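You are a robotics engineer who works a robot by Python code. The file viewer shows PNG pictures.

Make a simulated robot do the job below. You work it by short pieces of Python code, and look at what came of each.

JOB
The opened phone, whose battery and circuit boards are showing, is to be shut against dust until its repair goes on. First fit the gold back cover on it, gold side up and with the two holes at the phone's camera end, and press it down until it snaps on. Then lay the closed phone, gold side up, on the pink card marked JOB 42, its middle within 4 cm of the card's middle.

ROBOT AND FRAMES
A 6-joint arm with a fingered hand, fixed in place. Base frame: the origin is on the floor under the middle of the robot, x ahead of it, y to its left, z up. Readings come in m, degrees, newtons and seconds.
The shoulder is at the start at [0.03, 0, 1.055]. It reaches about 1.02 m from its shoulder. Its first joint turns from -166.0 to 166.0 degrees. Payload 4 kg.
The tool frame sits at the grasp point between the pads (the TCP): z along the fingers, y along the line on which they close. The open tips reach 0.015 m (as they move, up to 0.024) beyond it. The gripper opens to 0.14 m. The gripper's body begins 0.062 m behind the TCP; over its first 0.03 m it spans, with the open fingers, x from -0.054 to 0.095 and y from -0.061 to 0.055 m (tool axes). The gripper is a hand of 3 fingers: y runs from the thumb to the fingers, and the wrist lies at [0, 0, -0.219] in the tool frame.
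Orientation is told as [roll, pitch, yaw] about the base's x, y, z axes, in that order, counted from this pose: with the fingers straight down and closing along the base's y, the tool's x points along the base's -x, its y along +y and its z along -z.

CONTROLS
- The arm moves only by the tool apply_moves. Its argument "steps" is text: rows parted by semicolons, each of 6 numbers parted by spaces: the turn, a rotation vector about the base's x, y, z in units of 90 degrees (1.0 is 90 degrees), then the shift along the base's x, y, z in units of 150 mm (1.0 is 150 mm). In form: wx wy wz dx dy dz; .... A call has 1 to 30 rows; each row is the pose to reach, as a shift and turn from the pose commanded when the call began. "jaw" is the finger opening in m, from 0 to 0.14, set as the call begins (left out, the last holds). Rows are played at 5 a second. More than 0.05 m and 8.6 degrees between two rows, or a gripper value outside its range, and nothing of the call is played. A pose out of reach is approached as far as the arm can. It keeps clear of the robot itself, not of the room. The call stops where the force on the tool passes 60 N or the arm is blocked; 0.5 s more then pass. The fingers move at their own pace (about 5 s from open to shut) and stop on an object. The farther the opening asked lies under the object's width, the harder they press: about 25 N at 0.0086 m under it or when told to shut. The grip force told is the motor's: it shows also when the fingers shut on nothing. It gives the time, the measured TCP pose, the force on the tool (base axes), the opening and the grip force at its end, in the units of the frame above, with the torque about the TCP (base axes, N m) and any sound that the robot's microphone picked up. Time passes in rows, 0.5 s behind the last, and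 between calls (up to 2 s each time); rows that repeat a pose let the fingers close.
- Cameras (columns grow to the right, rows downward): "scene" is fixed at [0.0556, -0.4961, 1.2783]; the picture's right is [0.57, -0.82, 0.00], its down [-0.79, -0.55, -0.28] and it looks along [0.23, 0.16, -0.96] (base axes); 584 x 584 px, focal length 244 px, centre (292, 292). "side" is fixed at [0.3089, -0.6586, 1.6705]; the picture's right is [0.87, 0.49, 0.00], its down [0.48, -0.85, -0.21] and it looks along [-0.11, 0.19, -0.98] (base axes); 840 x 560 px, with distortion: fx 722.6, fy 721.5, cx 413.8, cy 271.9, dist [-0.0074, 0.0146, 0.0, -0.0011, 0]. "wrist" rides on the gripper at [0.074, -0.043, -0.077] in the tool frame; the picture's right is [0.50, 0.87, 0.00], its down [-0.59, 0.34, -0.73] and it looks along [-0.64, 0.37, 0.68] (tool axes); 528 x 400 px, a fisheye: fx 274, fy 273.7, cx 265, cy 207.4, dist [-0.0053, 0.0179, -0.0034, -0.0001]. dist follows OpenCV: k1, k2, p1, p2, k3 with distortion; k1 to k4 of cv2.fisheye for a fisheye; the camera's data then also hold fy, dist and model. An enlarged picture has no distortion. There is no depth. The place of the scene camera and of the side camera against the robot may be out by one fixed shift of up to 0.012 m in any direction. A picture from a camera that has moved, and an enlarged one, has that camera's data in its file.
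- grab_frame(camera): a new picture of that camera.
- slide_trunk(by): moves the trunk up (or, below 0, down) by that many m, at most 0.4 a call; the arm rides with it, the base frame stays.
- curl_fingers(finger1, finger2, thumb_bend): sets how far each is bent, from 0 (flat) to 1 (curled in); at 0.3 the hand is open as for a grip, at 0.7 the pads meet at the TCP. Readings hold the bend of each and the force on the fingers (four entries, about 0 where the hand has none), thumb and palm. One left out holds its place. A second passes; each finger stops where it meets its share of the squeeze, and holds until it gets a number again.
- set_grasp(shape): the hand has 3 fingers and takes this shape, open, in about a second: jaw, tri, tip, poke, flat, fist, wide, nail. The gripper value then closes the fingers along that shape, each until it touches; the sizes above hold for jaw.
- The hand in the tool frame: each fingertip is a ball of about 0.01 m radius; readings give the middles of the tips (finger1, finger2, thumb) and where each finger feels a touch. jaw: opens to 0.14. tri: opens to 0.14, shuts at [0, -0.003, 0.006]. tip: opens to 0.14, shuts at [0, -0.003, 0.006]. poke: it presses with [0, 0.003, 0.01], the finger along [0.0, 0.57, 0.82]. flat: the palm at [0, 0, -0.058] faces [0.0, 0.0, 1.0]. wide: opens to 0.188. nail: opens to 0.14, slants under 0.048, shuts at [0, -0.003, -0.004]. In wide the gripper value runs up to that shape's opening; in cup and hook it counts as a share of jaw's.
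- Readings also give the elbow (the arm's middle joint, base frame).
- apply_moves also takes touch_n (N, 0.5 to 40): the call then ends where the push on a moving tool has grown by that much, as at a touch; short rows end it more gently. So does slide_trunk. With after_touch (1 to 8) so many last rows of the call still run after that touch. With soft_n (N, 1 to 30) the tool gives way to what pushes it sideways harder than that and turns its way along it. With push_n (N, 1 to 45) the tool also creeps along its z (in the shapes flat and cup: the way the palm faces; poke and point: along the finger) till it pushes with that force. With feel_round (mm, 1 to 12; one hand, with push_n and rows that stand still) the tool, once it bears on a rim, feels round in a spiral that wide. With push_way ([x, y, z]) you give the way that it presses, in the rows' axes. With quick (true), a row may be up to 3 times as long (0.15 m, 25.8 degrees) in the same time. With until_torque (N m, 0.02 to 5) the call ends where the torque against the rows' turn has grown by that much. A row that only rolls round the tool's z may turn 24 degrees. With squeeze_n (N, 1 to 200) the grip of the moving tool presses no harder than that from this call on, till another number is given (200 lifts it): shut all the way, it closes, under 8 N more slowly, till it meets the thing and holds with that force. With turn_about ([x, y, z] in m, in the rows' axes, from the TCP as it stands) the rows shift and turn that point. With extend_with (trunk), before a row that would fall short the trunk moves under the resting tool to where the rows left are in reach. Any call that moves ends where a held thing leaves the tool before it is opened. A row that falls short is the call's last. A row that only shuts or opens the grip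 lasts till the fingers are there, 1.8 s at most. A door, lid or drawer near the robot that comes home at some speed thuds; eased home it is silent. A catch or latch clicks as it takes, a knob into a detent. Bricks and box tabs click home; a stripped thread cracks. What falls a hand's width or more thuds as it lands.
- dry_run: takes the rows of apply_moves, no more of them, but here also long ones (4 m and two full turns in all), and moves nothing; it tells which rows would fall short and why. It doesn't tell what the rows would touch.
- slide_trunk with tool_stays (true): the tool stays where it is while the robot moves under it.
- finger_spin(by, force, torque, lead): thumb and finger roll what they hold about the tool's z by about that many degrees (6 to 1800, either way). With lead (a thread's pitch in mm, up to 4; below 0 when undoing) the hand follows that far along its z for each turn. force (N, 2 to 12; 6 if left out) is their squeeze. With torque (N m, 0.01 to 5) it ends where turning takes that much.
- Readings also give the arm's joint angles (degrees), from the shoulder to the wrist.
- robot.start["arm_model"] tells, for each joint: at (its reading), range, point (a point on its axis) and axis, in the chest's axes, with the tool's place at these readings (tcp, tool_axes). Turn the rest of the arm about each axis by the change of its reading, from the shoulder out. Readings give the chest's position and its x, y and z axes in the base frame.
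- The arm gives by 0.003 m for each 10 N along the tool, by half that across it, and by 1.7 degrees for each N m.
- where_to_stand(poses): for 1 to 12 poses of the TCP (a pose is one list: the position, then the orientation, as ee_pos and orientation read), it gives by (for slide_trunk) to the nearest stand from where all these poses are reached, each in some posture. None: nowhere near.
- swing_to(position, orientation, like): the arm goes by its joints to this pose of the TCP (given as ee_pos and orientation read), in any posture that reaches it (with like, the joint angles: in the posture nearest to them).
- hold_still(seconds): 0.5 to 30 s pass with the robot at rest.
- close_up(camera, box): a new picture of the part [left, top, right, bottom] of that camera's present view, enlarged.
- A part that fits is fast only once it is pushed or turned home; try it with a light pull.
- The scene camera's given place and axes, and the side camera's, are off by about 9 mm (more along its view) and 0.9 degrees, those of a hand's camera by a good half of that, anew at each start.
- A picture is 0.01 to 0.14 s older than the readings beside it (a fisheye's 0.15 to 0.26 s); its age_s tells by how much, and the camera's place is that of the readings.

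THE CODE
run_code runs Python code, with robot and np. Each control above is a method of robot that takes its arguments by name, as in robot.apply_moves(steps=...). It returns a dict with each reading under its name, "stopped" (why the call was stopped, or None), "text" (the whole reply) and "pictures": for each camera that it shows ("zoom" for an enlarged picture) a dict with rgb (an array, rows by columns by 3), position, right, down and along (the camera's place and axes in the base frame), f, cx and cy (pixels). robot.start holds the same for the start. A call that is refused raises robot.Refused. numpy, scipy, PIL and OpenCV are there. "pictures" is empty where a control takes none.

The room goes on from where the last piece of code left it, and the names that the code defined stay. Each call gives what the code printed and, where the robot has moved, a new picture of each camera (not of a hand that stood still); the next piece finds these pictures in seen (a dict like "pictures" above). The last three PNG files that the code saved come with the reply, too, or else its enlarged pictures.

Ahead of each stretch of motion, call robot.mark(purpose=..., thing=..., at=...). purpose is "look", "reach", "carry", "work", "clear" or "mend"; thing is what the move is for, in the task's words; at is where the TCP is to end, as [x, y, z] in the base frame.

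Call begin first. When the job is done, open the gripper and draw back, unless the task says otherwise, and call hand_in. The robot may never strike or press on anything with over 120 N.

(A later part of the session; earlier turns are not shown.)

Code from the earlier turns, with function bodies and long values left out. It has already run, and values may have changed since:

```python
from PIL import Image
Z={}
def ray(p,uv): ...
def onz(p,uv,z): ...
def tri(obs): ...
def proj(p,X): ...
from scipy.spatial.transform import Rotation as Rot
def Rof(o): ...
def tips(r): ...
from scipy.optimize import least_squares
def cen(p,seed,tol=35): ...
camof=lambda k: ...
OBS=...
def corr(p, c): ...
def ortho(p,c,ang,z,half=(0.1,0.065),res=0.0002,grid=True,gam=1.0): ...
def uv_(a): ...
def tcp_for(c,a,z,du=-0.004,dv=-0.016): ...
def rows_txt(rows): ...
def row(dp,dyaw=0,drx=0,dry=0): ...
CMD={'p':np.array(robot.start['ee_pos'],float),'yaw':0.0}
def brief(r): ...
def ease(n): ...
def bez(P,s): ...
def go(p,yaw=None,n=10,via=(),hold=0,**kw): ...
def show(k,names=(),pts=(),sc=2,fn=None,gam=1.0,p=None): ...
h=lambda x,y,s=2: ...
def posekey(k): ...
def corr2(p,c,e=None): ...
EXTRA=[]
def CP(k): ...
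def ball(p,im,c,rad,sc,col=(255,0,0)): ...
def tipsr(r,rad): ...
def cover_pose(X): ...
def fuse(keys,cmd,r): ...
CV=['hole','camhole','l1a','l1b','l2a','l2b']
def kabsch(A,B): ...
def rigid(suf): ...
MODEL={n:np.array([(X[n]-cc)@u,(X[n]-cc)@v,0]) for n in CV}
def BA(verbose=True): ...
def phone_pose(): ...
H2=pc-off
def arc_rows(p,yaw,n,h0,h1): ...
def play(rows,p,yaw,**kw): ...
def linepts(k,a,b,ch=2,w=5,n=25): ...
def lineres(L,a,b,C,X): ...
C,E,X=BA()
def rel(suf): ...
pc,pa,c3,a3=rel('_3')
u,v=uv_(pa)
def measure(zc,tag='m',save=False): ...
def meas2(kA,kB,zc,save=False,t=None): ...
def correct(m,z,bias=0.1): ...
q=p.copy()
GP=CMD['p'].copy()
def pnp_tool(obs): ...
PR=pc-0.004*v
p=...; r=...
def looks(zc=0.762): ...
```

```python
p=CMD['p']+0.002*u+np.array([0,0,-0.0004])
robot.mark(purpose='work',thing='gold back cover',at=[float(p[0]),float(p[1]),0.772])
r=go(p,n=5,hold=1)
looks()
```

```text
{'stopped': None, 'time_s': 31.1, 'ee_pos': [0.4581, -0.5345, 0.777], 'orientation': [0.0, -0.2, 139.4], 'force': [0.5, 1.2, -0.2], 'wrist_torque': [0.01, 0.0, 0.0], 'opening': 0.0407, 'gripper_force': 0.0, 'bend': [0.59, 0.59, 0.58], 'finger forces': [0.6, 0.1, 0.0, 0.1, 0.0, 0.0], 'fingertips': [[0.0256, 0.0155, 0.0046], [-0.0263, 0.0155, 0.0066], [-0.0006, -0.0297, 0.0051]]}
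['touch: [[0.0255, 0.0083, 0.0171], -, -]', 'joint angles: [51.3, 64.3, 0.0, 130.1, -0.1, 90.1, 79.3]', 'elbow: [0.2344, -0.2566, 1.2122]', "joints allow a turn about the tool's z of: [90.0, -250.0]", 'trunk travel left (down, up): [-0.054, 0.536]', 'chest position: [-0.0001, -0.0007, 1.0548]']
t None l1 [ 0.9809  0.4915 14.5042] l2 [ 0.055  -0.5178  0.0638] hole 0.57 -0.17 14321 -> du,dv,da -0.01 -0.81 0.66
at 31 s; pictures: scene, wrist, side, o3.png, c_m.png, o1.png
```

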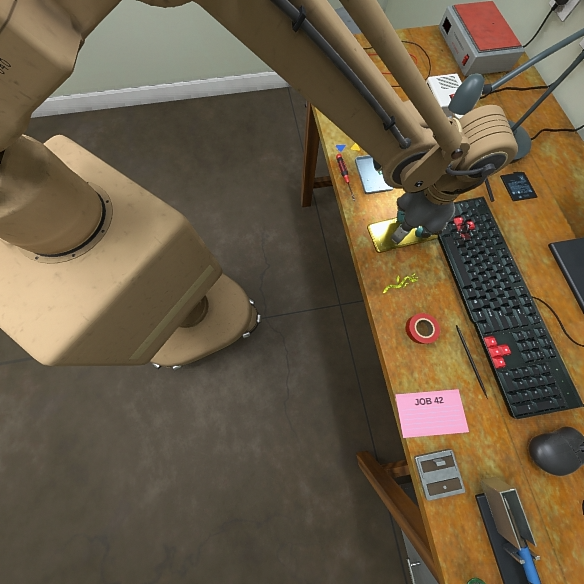

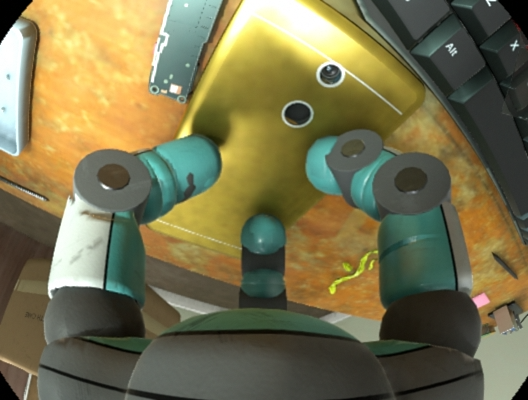

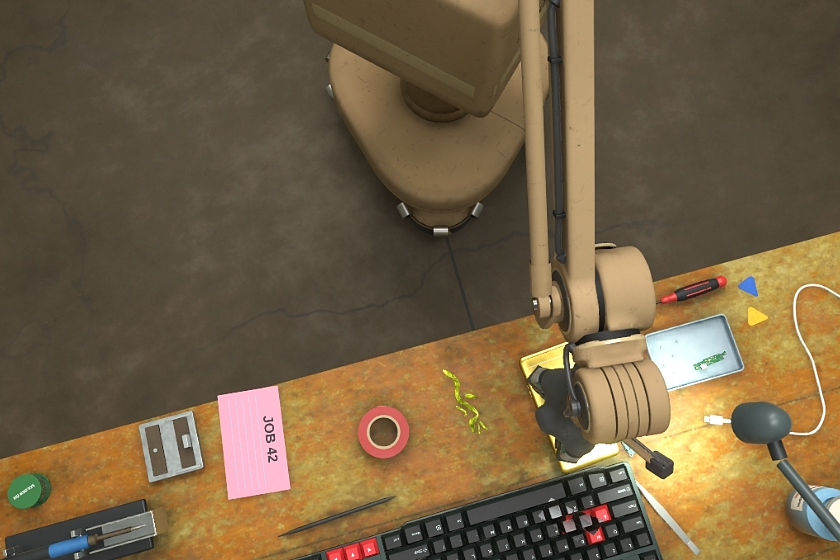

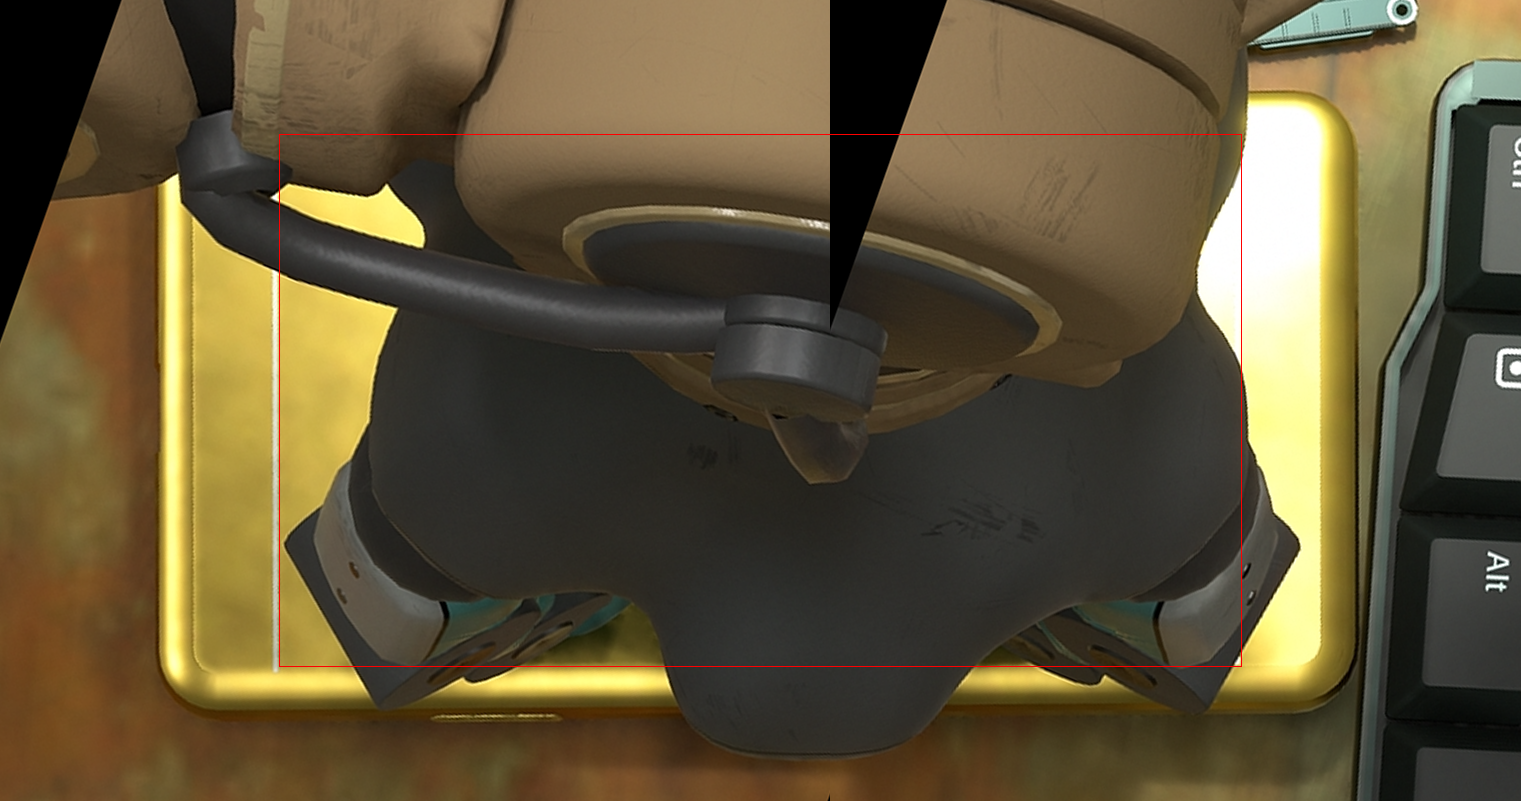

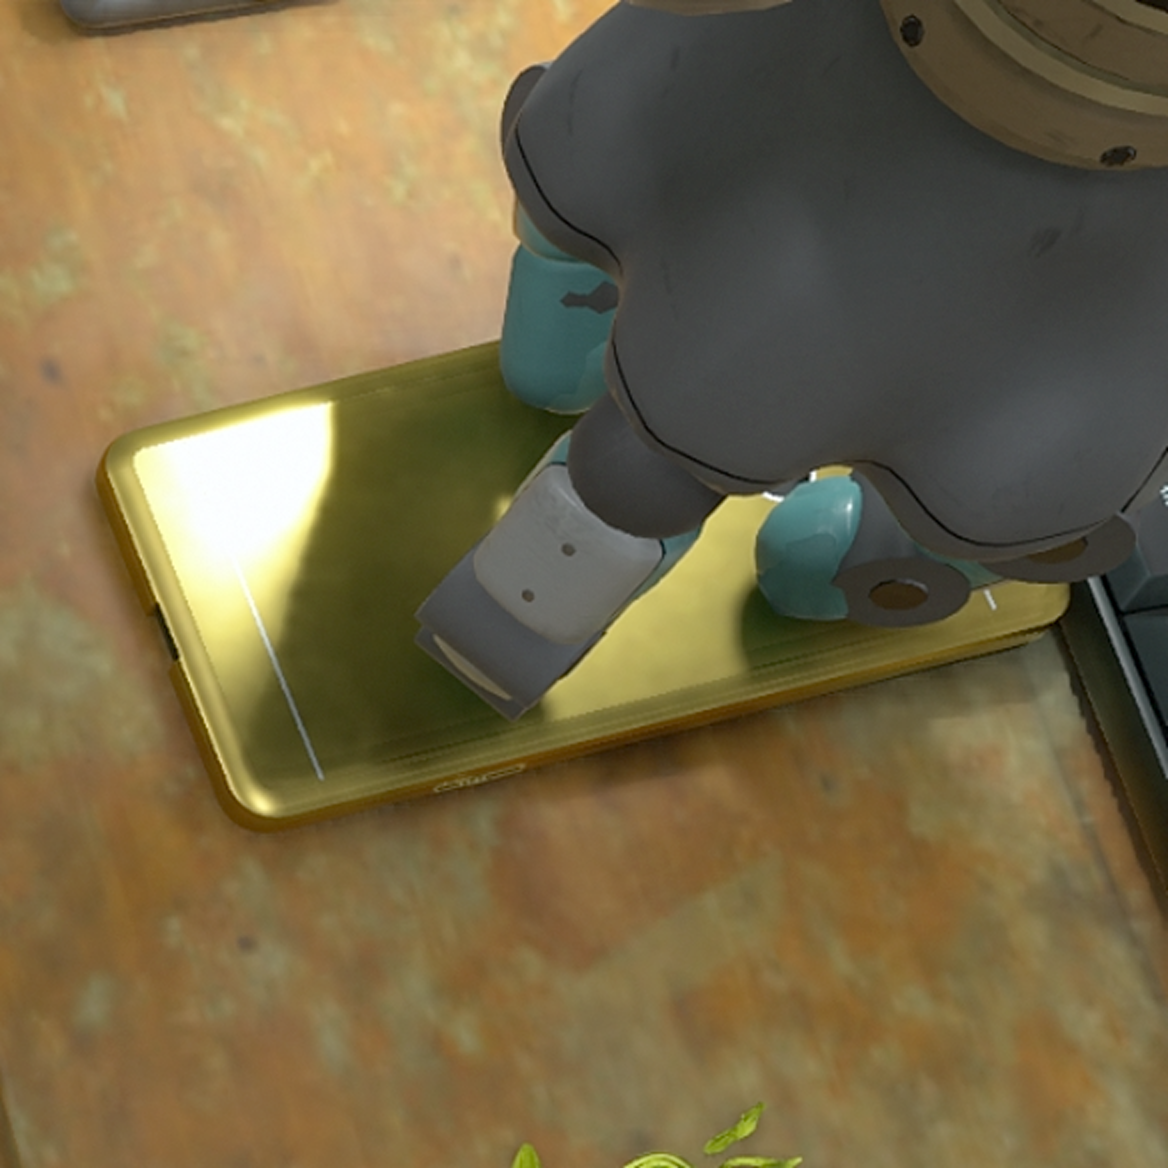

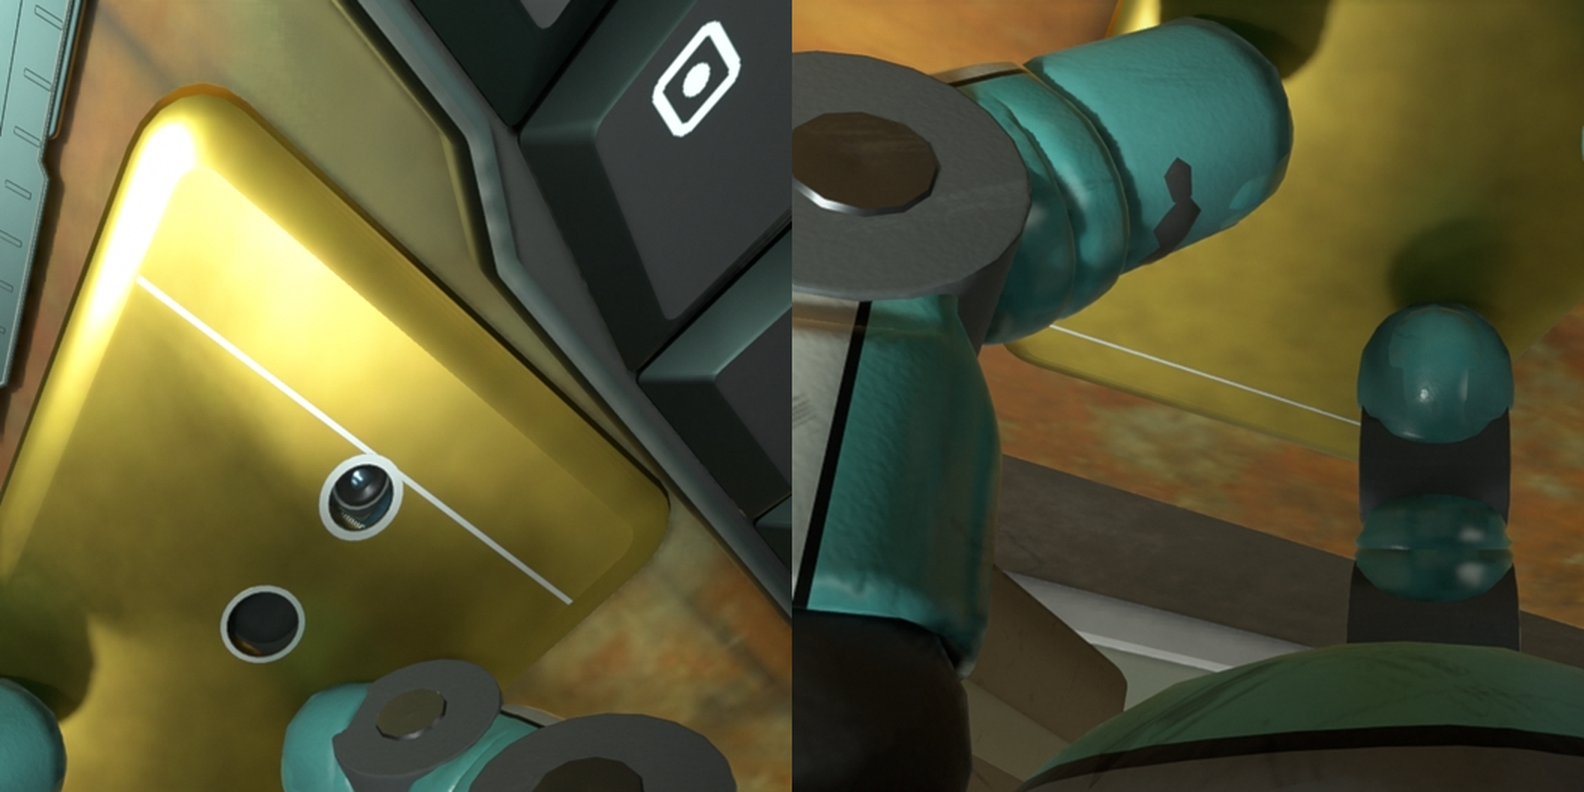

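```python
p=CMD['p']+0.0015*u
r=go(p,n=6,hold=2,push_n=4)
CMD['p'][:2]=p[:2]
looks()
```

```text
{'stopped': None, 'time_s': 33.0, 'ee_pos': [0.4577, -0.5349, 0.7777], 'orientation': [0.0, -0.1, 139.4], 'force': [-0.6, 1.8, 4.2], 'wrist_torque': [0.0, -0.03, -0.03], 'opening': 0.0388, 'gripper_force': 0.3, 'bend': [0.59, 0.59, 0.59], 'finger forces': [2.2, 0.0, 0.0, 0.1, 2.1, 0.0], 'fingertips': [[0.0244, 0.0151, 0.0052], [-0.0263, 0.0155, 0.0066], [0.0004, -0.0295, 0.0063]]}
['mean force: [-1.55, 1.45, 4.31]', 'touch: [[0.0261, 0.0079, 0.0164], -, [0.0064, -0.0316, 0.0177]]', 'joint angles: [51.3, 64.5, 0.0, 129.8, 0.0, 90.1, 79.3]', 'elbow: [0.2344, -0.2572, 1.2138]', "joints allow a turn about the tool's z of: [90.0, -250.0]", 'trunk travel left (down, up): [-0.054, 0.536]', 'chest position: [-0.0004, -0.0004, 1.0548]']
t None l1 [ 1.2668  0.5354 13.5358] l2 [-0.0698 -0.3629  0.0636] hole 0.58 -0.15 14379 -> du,dv,da 0.09 -0.92 0.8
at 33 s; pictures: scene, wrist, side, o3.png, c_m.png, o1.png
```

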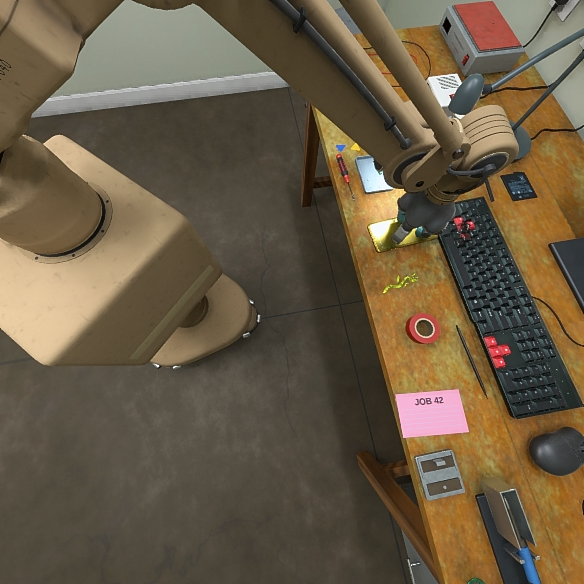

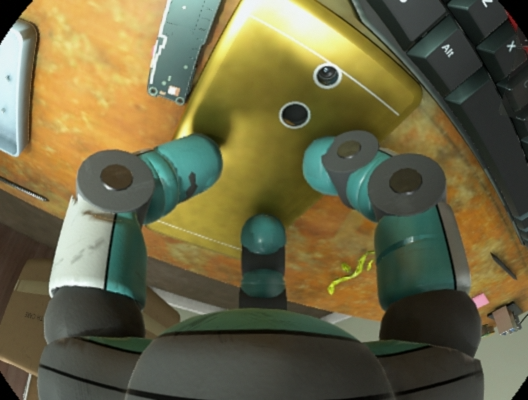

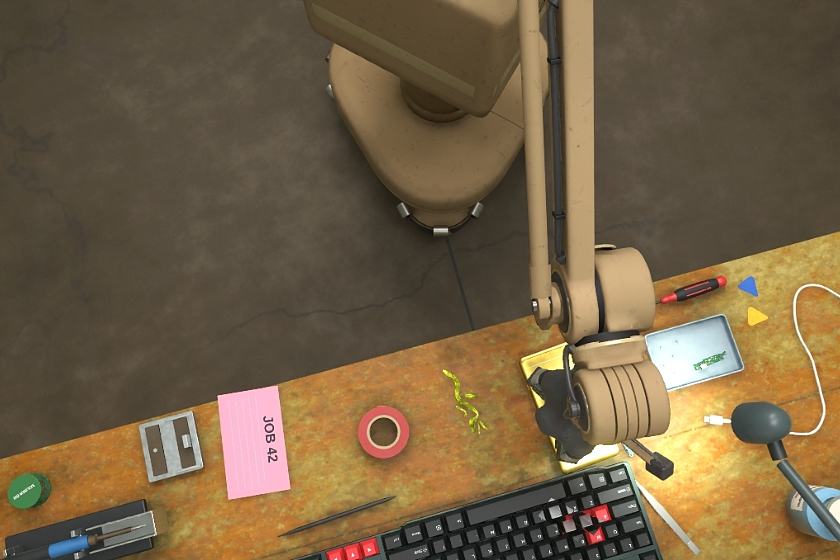

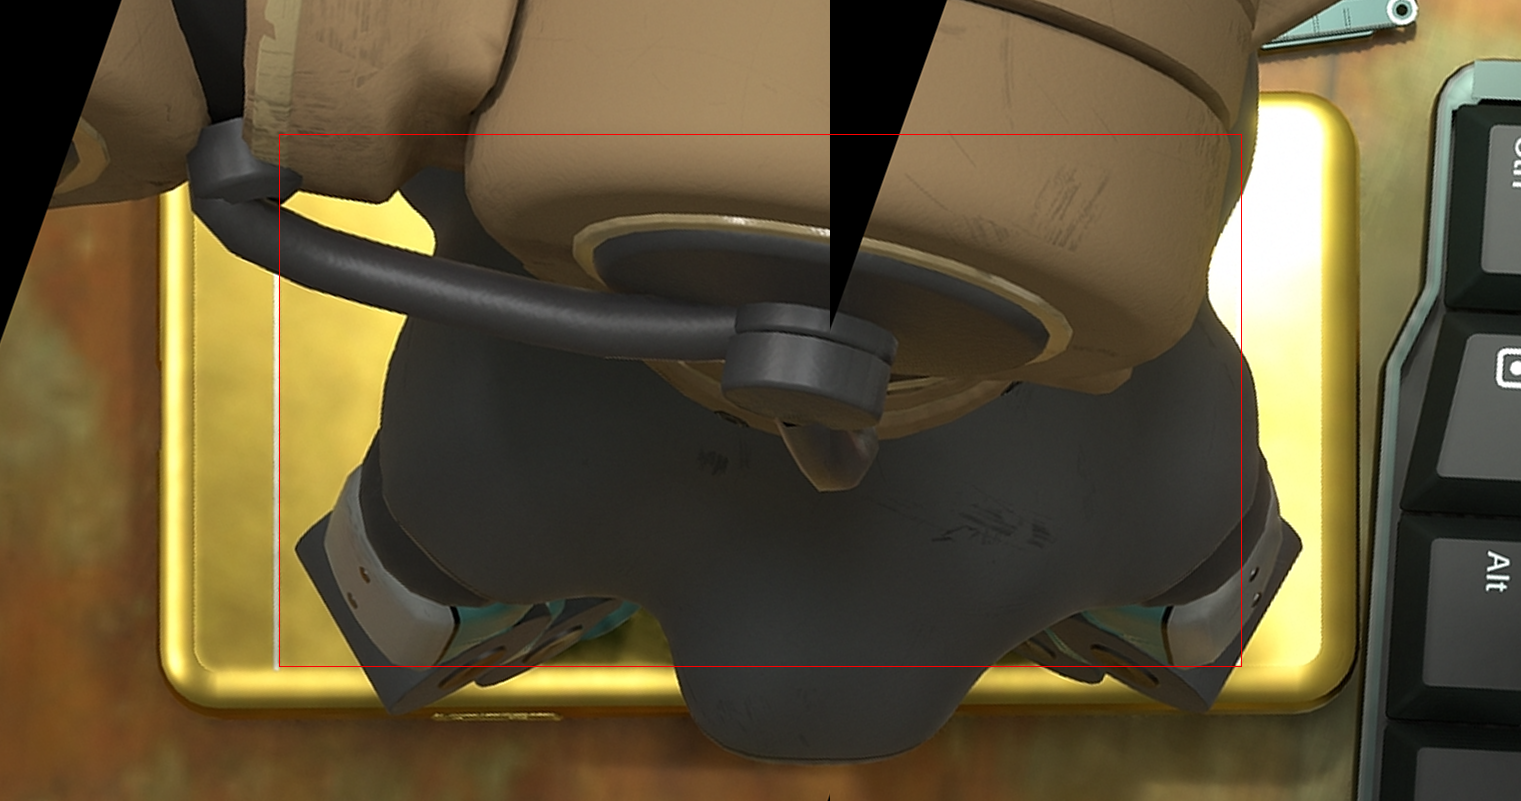

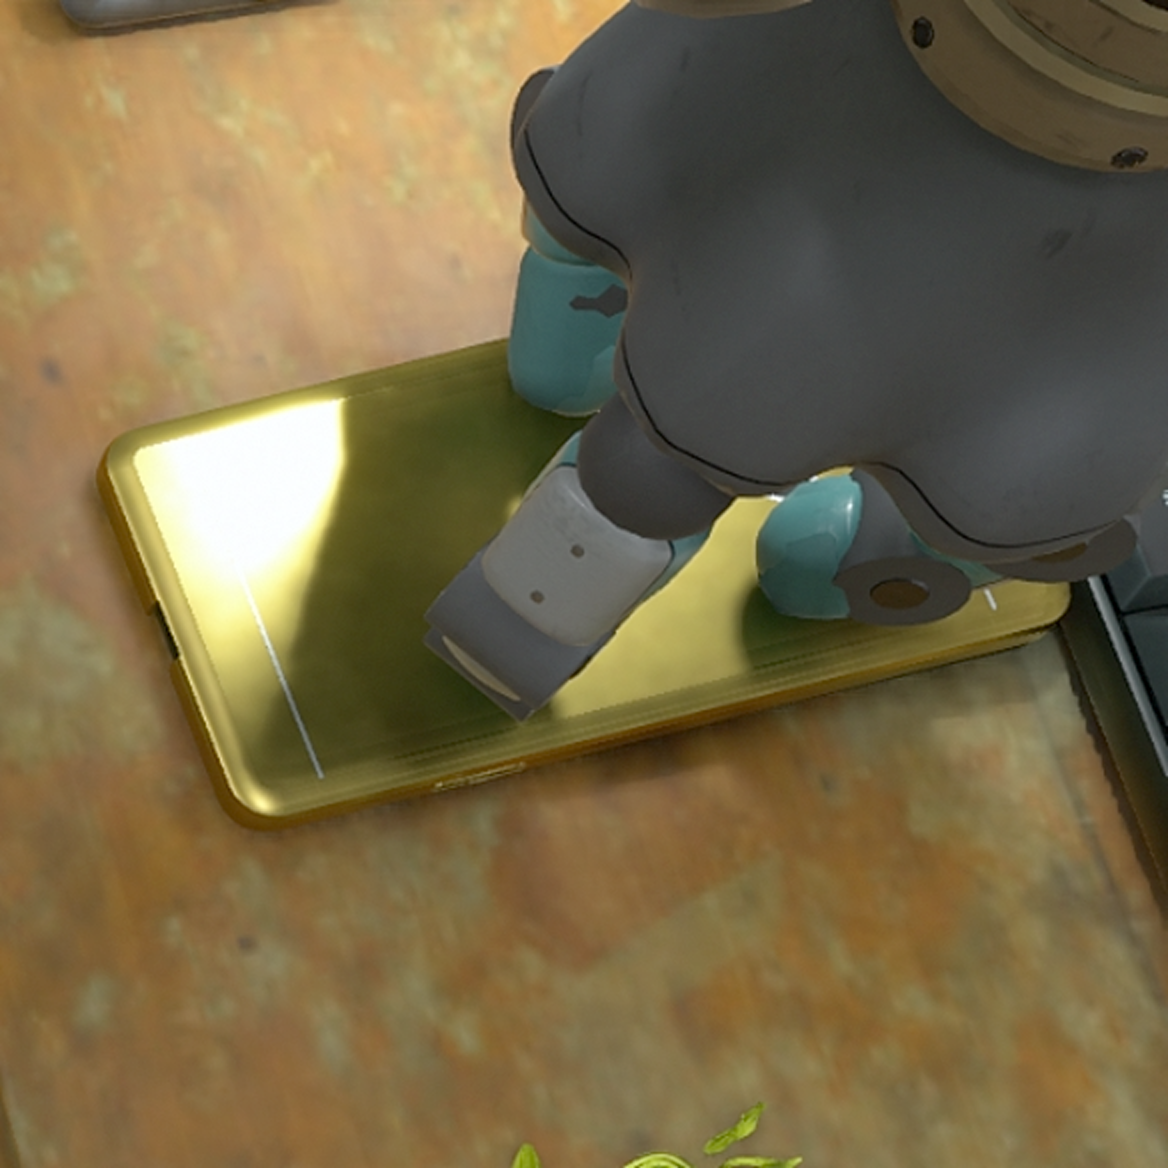

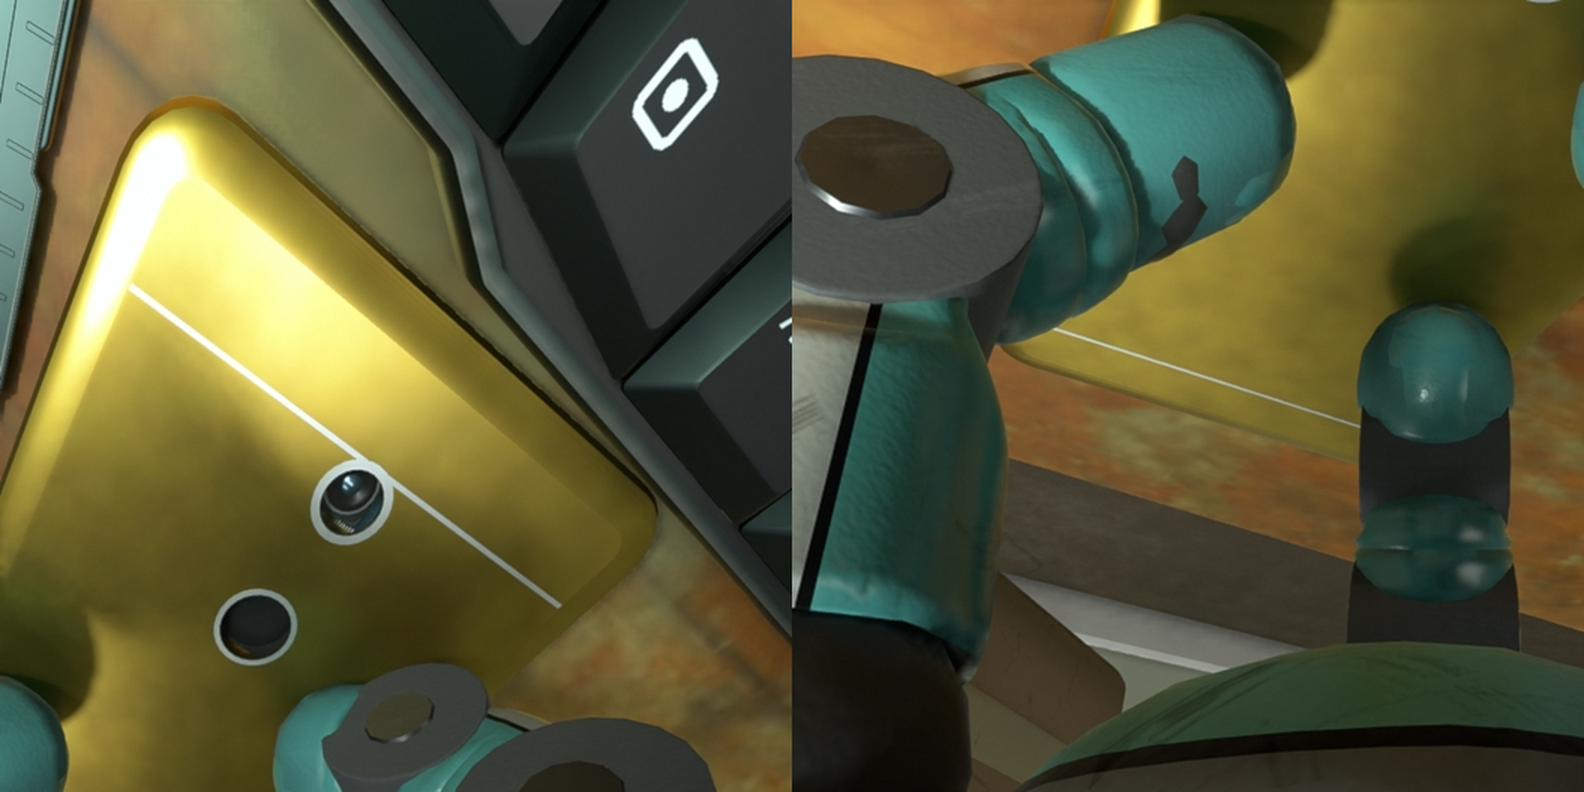

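```python
R7=r
Z['w_c7']=robot.close_up(camera='wrist',box=[120,10,240,120])['pictures']['zoom']
Z['w_d7']=robot.close_up(camera='wrist',box=[300,215,400,315])['pictures']['zoom']
Z['c_m7']=Z['c_m'];Z['s_B7']=Z['s_Bm'];Z['s_A7']=Z['s_Am'];Z['w_a8']=Z['w_a7'];Z['w_b8']=Z['w_b7']
fuse(['w_a8','w_b8','w_c7','w_d7'],np.r_[CMD['p'][:2],0.7772],r)
show('w_c7',['b1','b2']);show('w_d7',['g1','g2'])
Z['c_e']=robot.close_up(camera='scene',box=[405,222,445,252])['pictures']['zoom']
Z['c_e2']=robot.close_up(camera='scene',box=[362,215,402,255])['pictures']['zoom']
Image.fromarray(((np.hstack([Z['c_e2']['rgb'],Z['c_e']['rgb']])/255.)**0.7*255).astype(np.uint8)).save('o1.png')
```

```text
[-0.0001  0.0003 -0.0007]
w_c7 b1 [226.568  412.8456]
w_c7 b2 [326.3513 457.1504]
w_d7 g1 [153.5701 379.233 ]
w_d7 g2 [334.0732 273.9513]
at 33 s; pictures: w_c7.png, w_d7.png, o1.png
```

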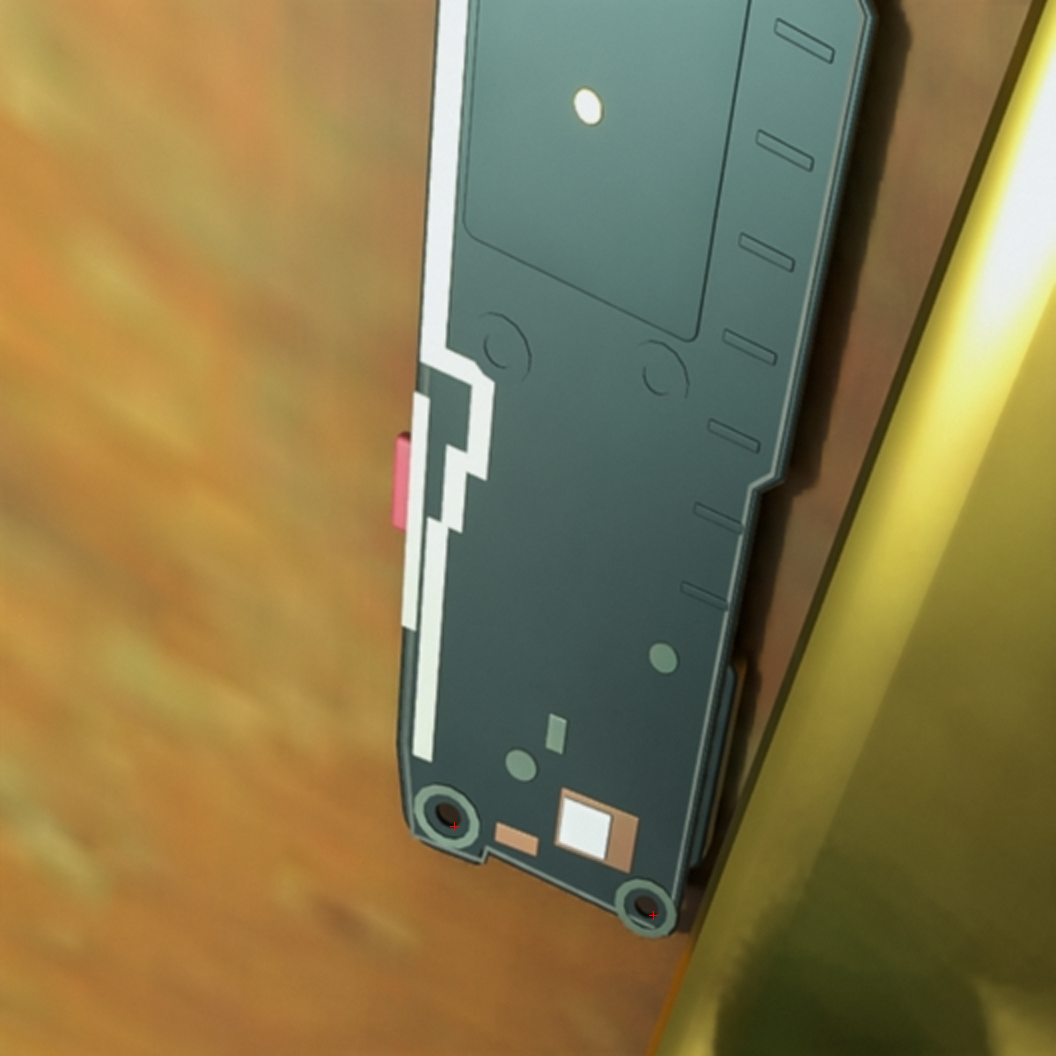

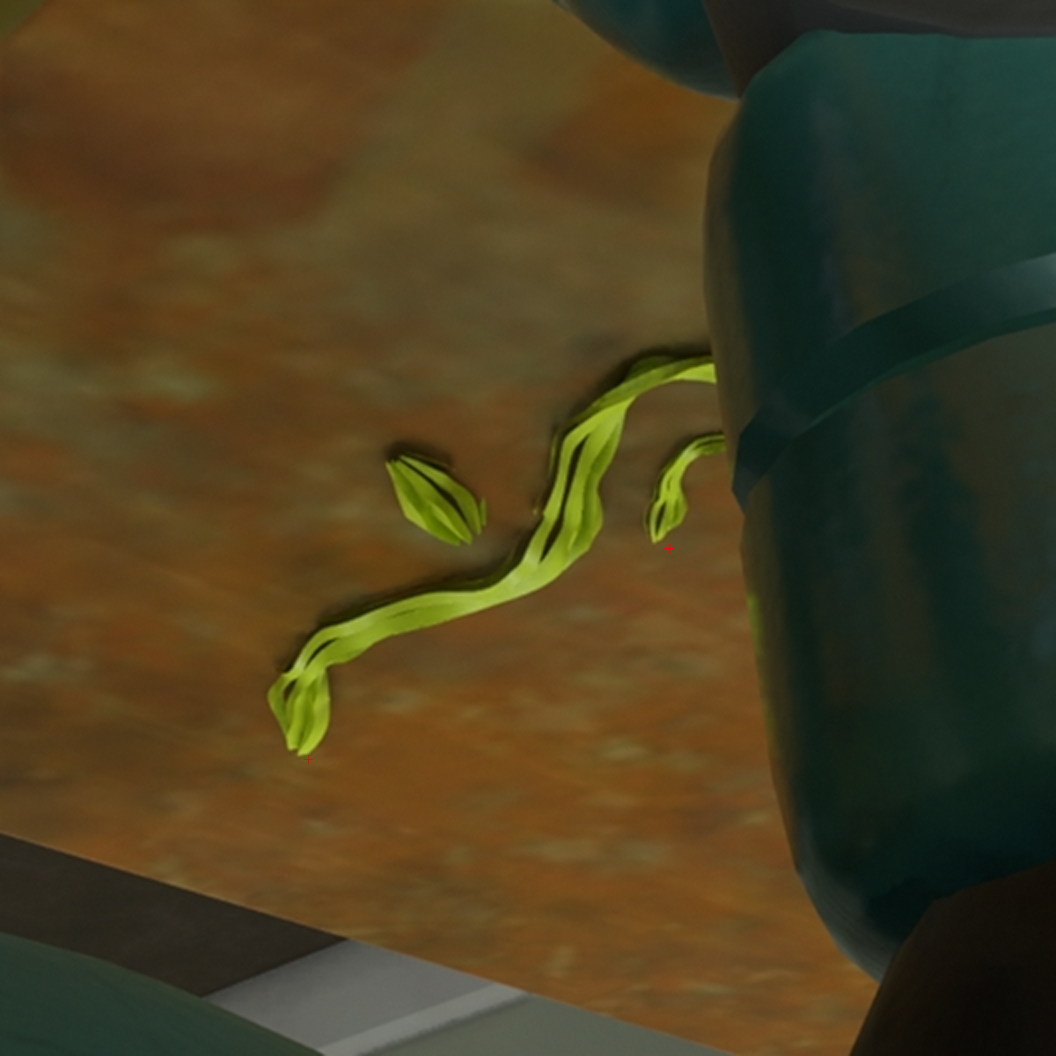

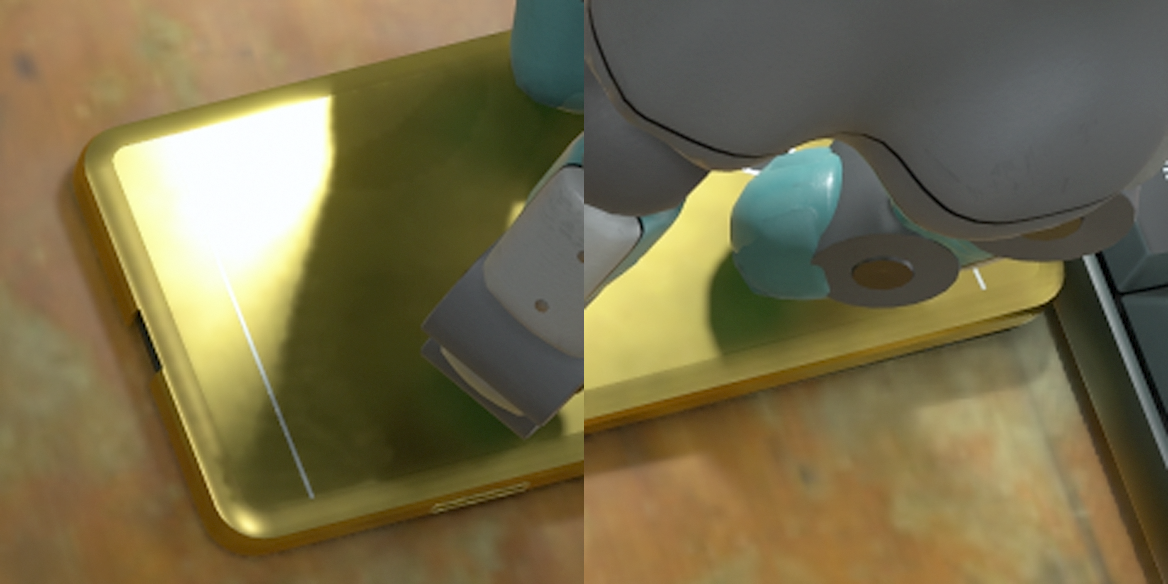

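```python
OBS['b1'].append(('w_c7',h(446,817)));OBS['b2'].append(('w_c7',h(646,908)))
OBS['g1'].append(('w_d7',h(296,753)));OBS['g2'].append(('w_d7',h(656,542)));OBS['win'].append(('w_a8',h(675,95,1.5)))
sl2b=proj(CP('s_B7'),np.array([pc[0],pc[1],0.762])+(276-760)*0.000125*u+(400-669)*0.000125*v)[0]
OBS['hole_7']=[('w_a8',h(255.5,627.5,1.5))];OBS['camhole_7']=[('w_a8',h(351,502.5,1.5))]
OBS['l1a_7']=[('w_a8',h(130,286,1.5))];OBS['l1b_7']=[('w_a8',h(561,607,1.5)),('c_m7',h(995,608.5))]
OBS['l2a_7']=[];OBS['l2b_7']=[('c_m7',h(322,777.5)),('s_B7',tuple(sl2b))]
for n in CV:X[n+'_7']=np.array([pc[0],pc[1],0.761])+MODEL[n][0]*u+MODEL[n][1]*v
EXTRA.append(rigid('_7'))
C,E,X=BA()
pcn,pan,c7,a7=rel('_7')
un,vn=uv_(pan)
for n in CV: print(n,((X[n+'_7']-pcn)@un-MODEL[n][0])*1000,((X[n+'_7']-pcn)@vn-MODEL[n][1])*1000,X[n+'_7'][2])
print({k:X[k][2].round(4) for k in ['c1','screw','lens','fp','holo','qr','b1','g2']})
```

```text
res l1a s_cv [-1.2676 -0.3989]
res f2 c_fl [-1.2673  0.0518]
res f3 c_fl [-0.2091  1.765 ]
known s_h [-3.2697  1.3417]
known c_h [-1.856   4.5778]
known s_h [ 0.0455 -3.2044]
known c_t1 [-0.9673 -1.0463]
known w_t [1.9293 0.2199]
known w_f2 [1.5815 4.9419]
known w_f1 [ 3.5463 -2.034 ]
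cost 36.58170297429384 186
side [ 0.338  -0.0039 -0.1654] [ 0.0013 -0.0024  0.0004] [0.0017 0.0021 0.0016]
scene [ 0.424   0.2734 -0.2214] [-0.0055 -0.0066  0.0098] [0.0009 0.0008 0.0012]
wrist [-0.4735  0.1036 -0.5313] [0.0006 0.0024 0.0043] [0.0005 0.0009 0.0008]
[ 0.0797 -0.3315  1.0475] [ 0.0655 -0.1518 -0.0002] [-0.0001  0.     -0.    ]
[ 0.3026 -0.606   0.9002] [0.1157 0.0428 0.8381] [-0.001   0.0005  0.001 ]
[ 0.3072 -0.6043  0.8514] [-0.0544 -0.0128 -0.1306] [ 0.0001 -0.0002 -0.    ]
[ 0.5291 -0.5559  0.8593] [ 0.0623 -0.0399  0.1147] [ 0.0001  0.0001 -0.0003]
[ 0.5428 -0.551   0.8546] [-0.0101  0.0506  0.0875] [-0.0002 -0.0002  0.0001]
phone [ 0.4594 -0.5305  0.757 ] -40.67371414293161 cover [ 0.4592 -0.5298  0.7606] -40.51928374984963 du,dv,da -0.0006599386313746813 0.00040261676124369575 0.1544303930819808 z [0.7615 0.7621 0.7621 0.7624 0.7589 0.7588]
hole -0.6067915294933544 0.5666799798054912 0.7615370561513295
camhole -0.5712194659459393 0.5906006126953114 0.7620772199163549
l1a -0.672925740742375 0.7411892493895331 0.7621183213582933
l1b -0.4604871316102252 0.3882059367444485 0.7624350450972921
l2a -0.8633595660041959 0.3082604349961271 0.7588514553336768
l2b -0.6429820871416275 0.1728114238443365 0.7588192649051442
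{'c1': np.float64(0.7525), 'screw': np.float64(0.7569), 'lens': np.float64(0.7571), 'fp': np.float64(0.7577), 'holo': np.float64(0.7582), 'qr': np.float64(0.7571), 'b1': np.float64(0.7551), 'g2': np.float64(0.7518)}
at 33 s; pictures: none, as the robot has not moved
```

```python
p=CMD['p']+0.002*u-0.0007*v
r=go(p,n=6,hold=2,push_n=6)
CMD['p'][:2]=p[:2]
looks()
```

```text
{'stopped': None, 'time_s': 34.8, 'ee_pos': [0.4608, -0.5365, 0.7768], 'orientation': [0.0, 0.0, 139.3], 'force': [-1.1, 3.0, 5.4], 'wrist_torque': [0.06, -0.07, 0.01], 'opening': 0.0409, 'gripper_force': 0.1, 'bend': [0.59, 0.59, 0.58], 'finger forces': [3.4, 0.0, 0.1, 0.1, 3.0, 0.0], 'fingertips': [[0.0262, 0.0148, 0.0052], [-0.0263, 0.0155, 0.0066], [0.0007, -0.0303, 0.0046]]}
['mean force: [-1.9, 2.11, 5.23]', 'touch: [[0.0258, 0.0084, 0.018], -, [0.0062, -0.0303, 0.017]]', 'joint angles: [51.3, 64.8, 0.0, 129.6, 0.0, 90.1, 79.3]', 'elbow: [0.237, -0.2588, 1.2085]', "joints allow a turn about the tool's z of: [90.0, -250.0]", 'trunk travel left (down, up): [-0.054, 0.536]', 'chest position: [-0.0005, -0.0003, 1.0548]']
t None l1 [-0.9174  0.083  14.4423] l2 [-0.1168 -0.1176  0.0609] hole 0.59 -0.14 14400 -> du,dv,da -0.02 0.48 -0.64
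at 35 s; pictures: scene, wrist, side, o3.png, c_m.png, o1.png
```

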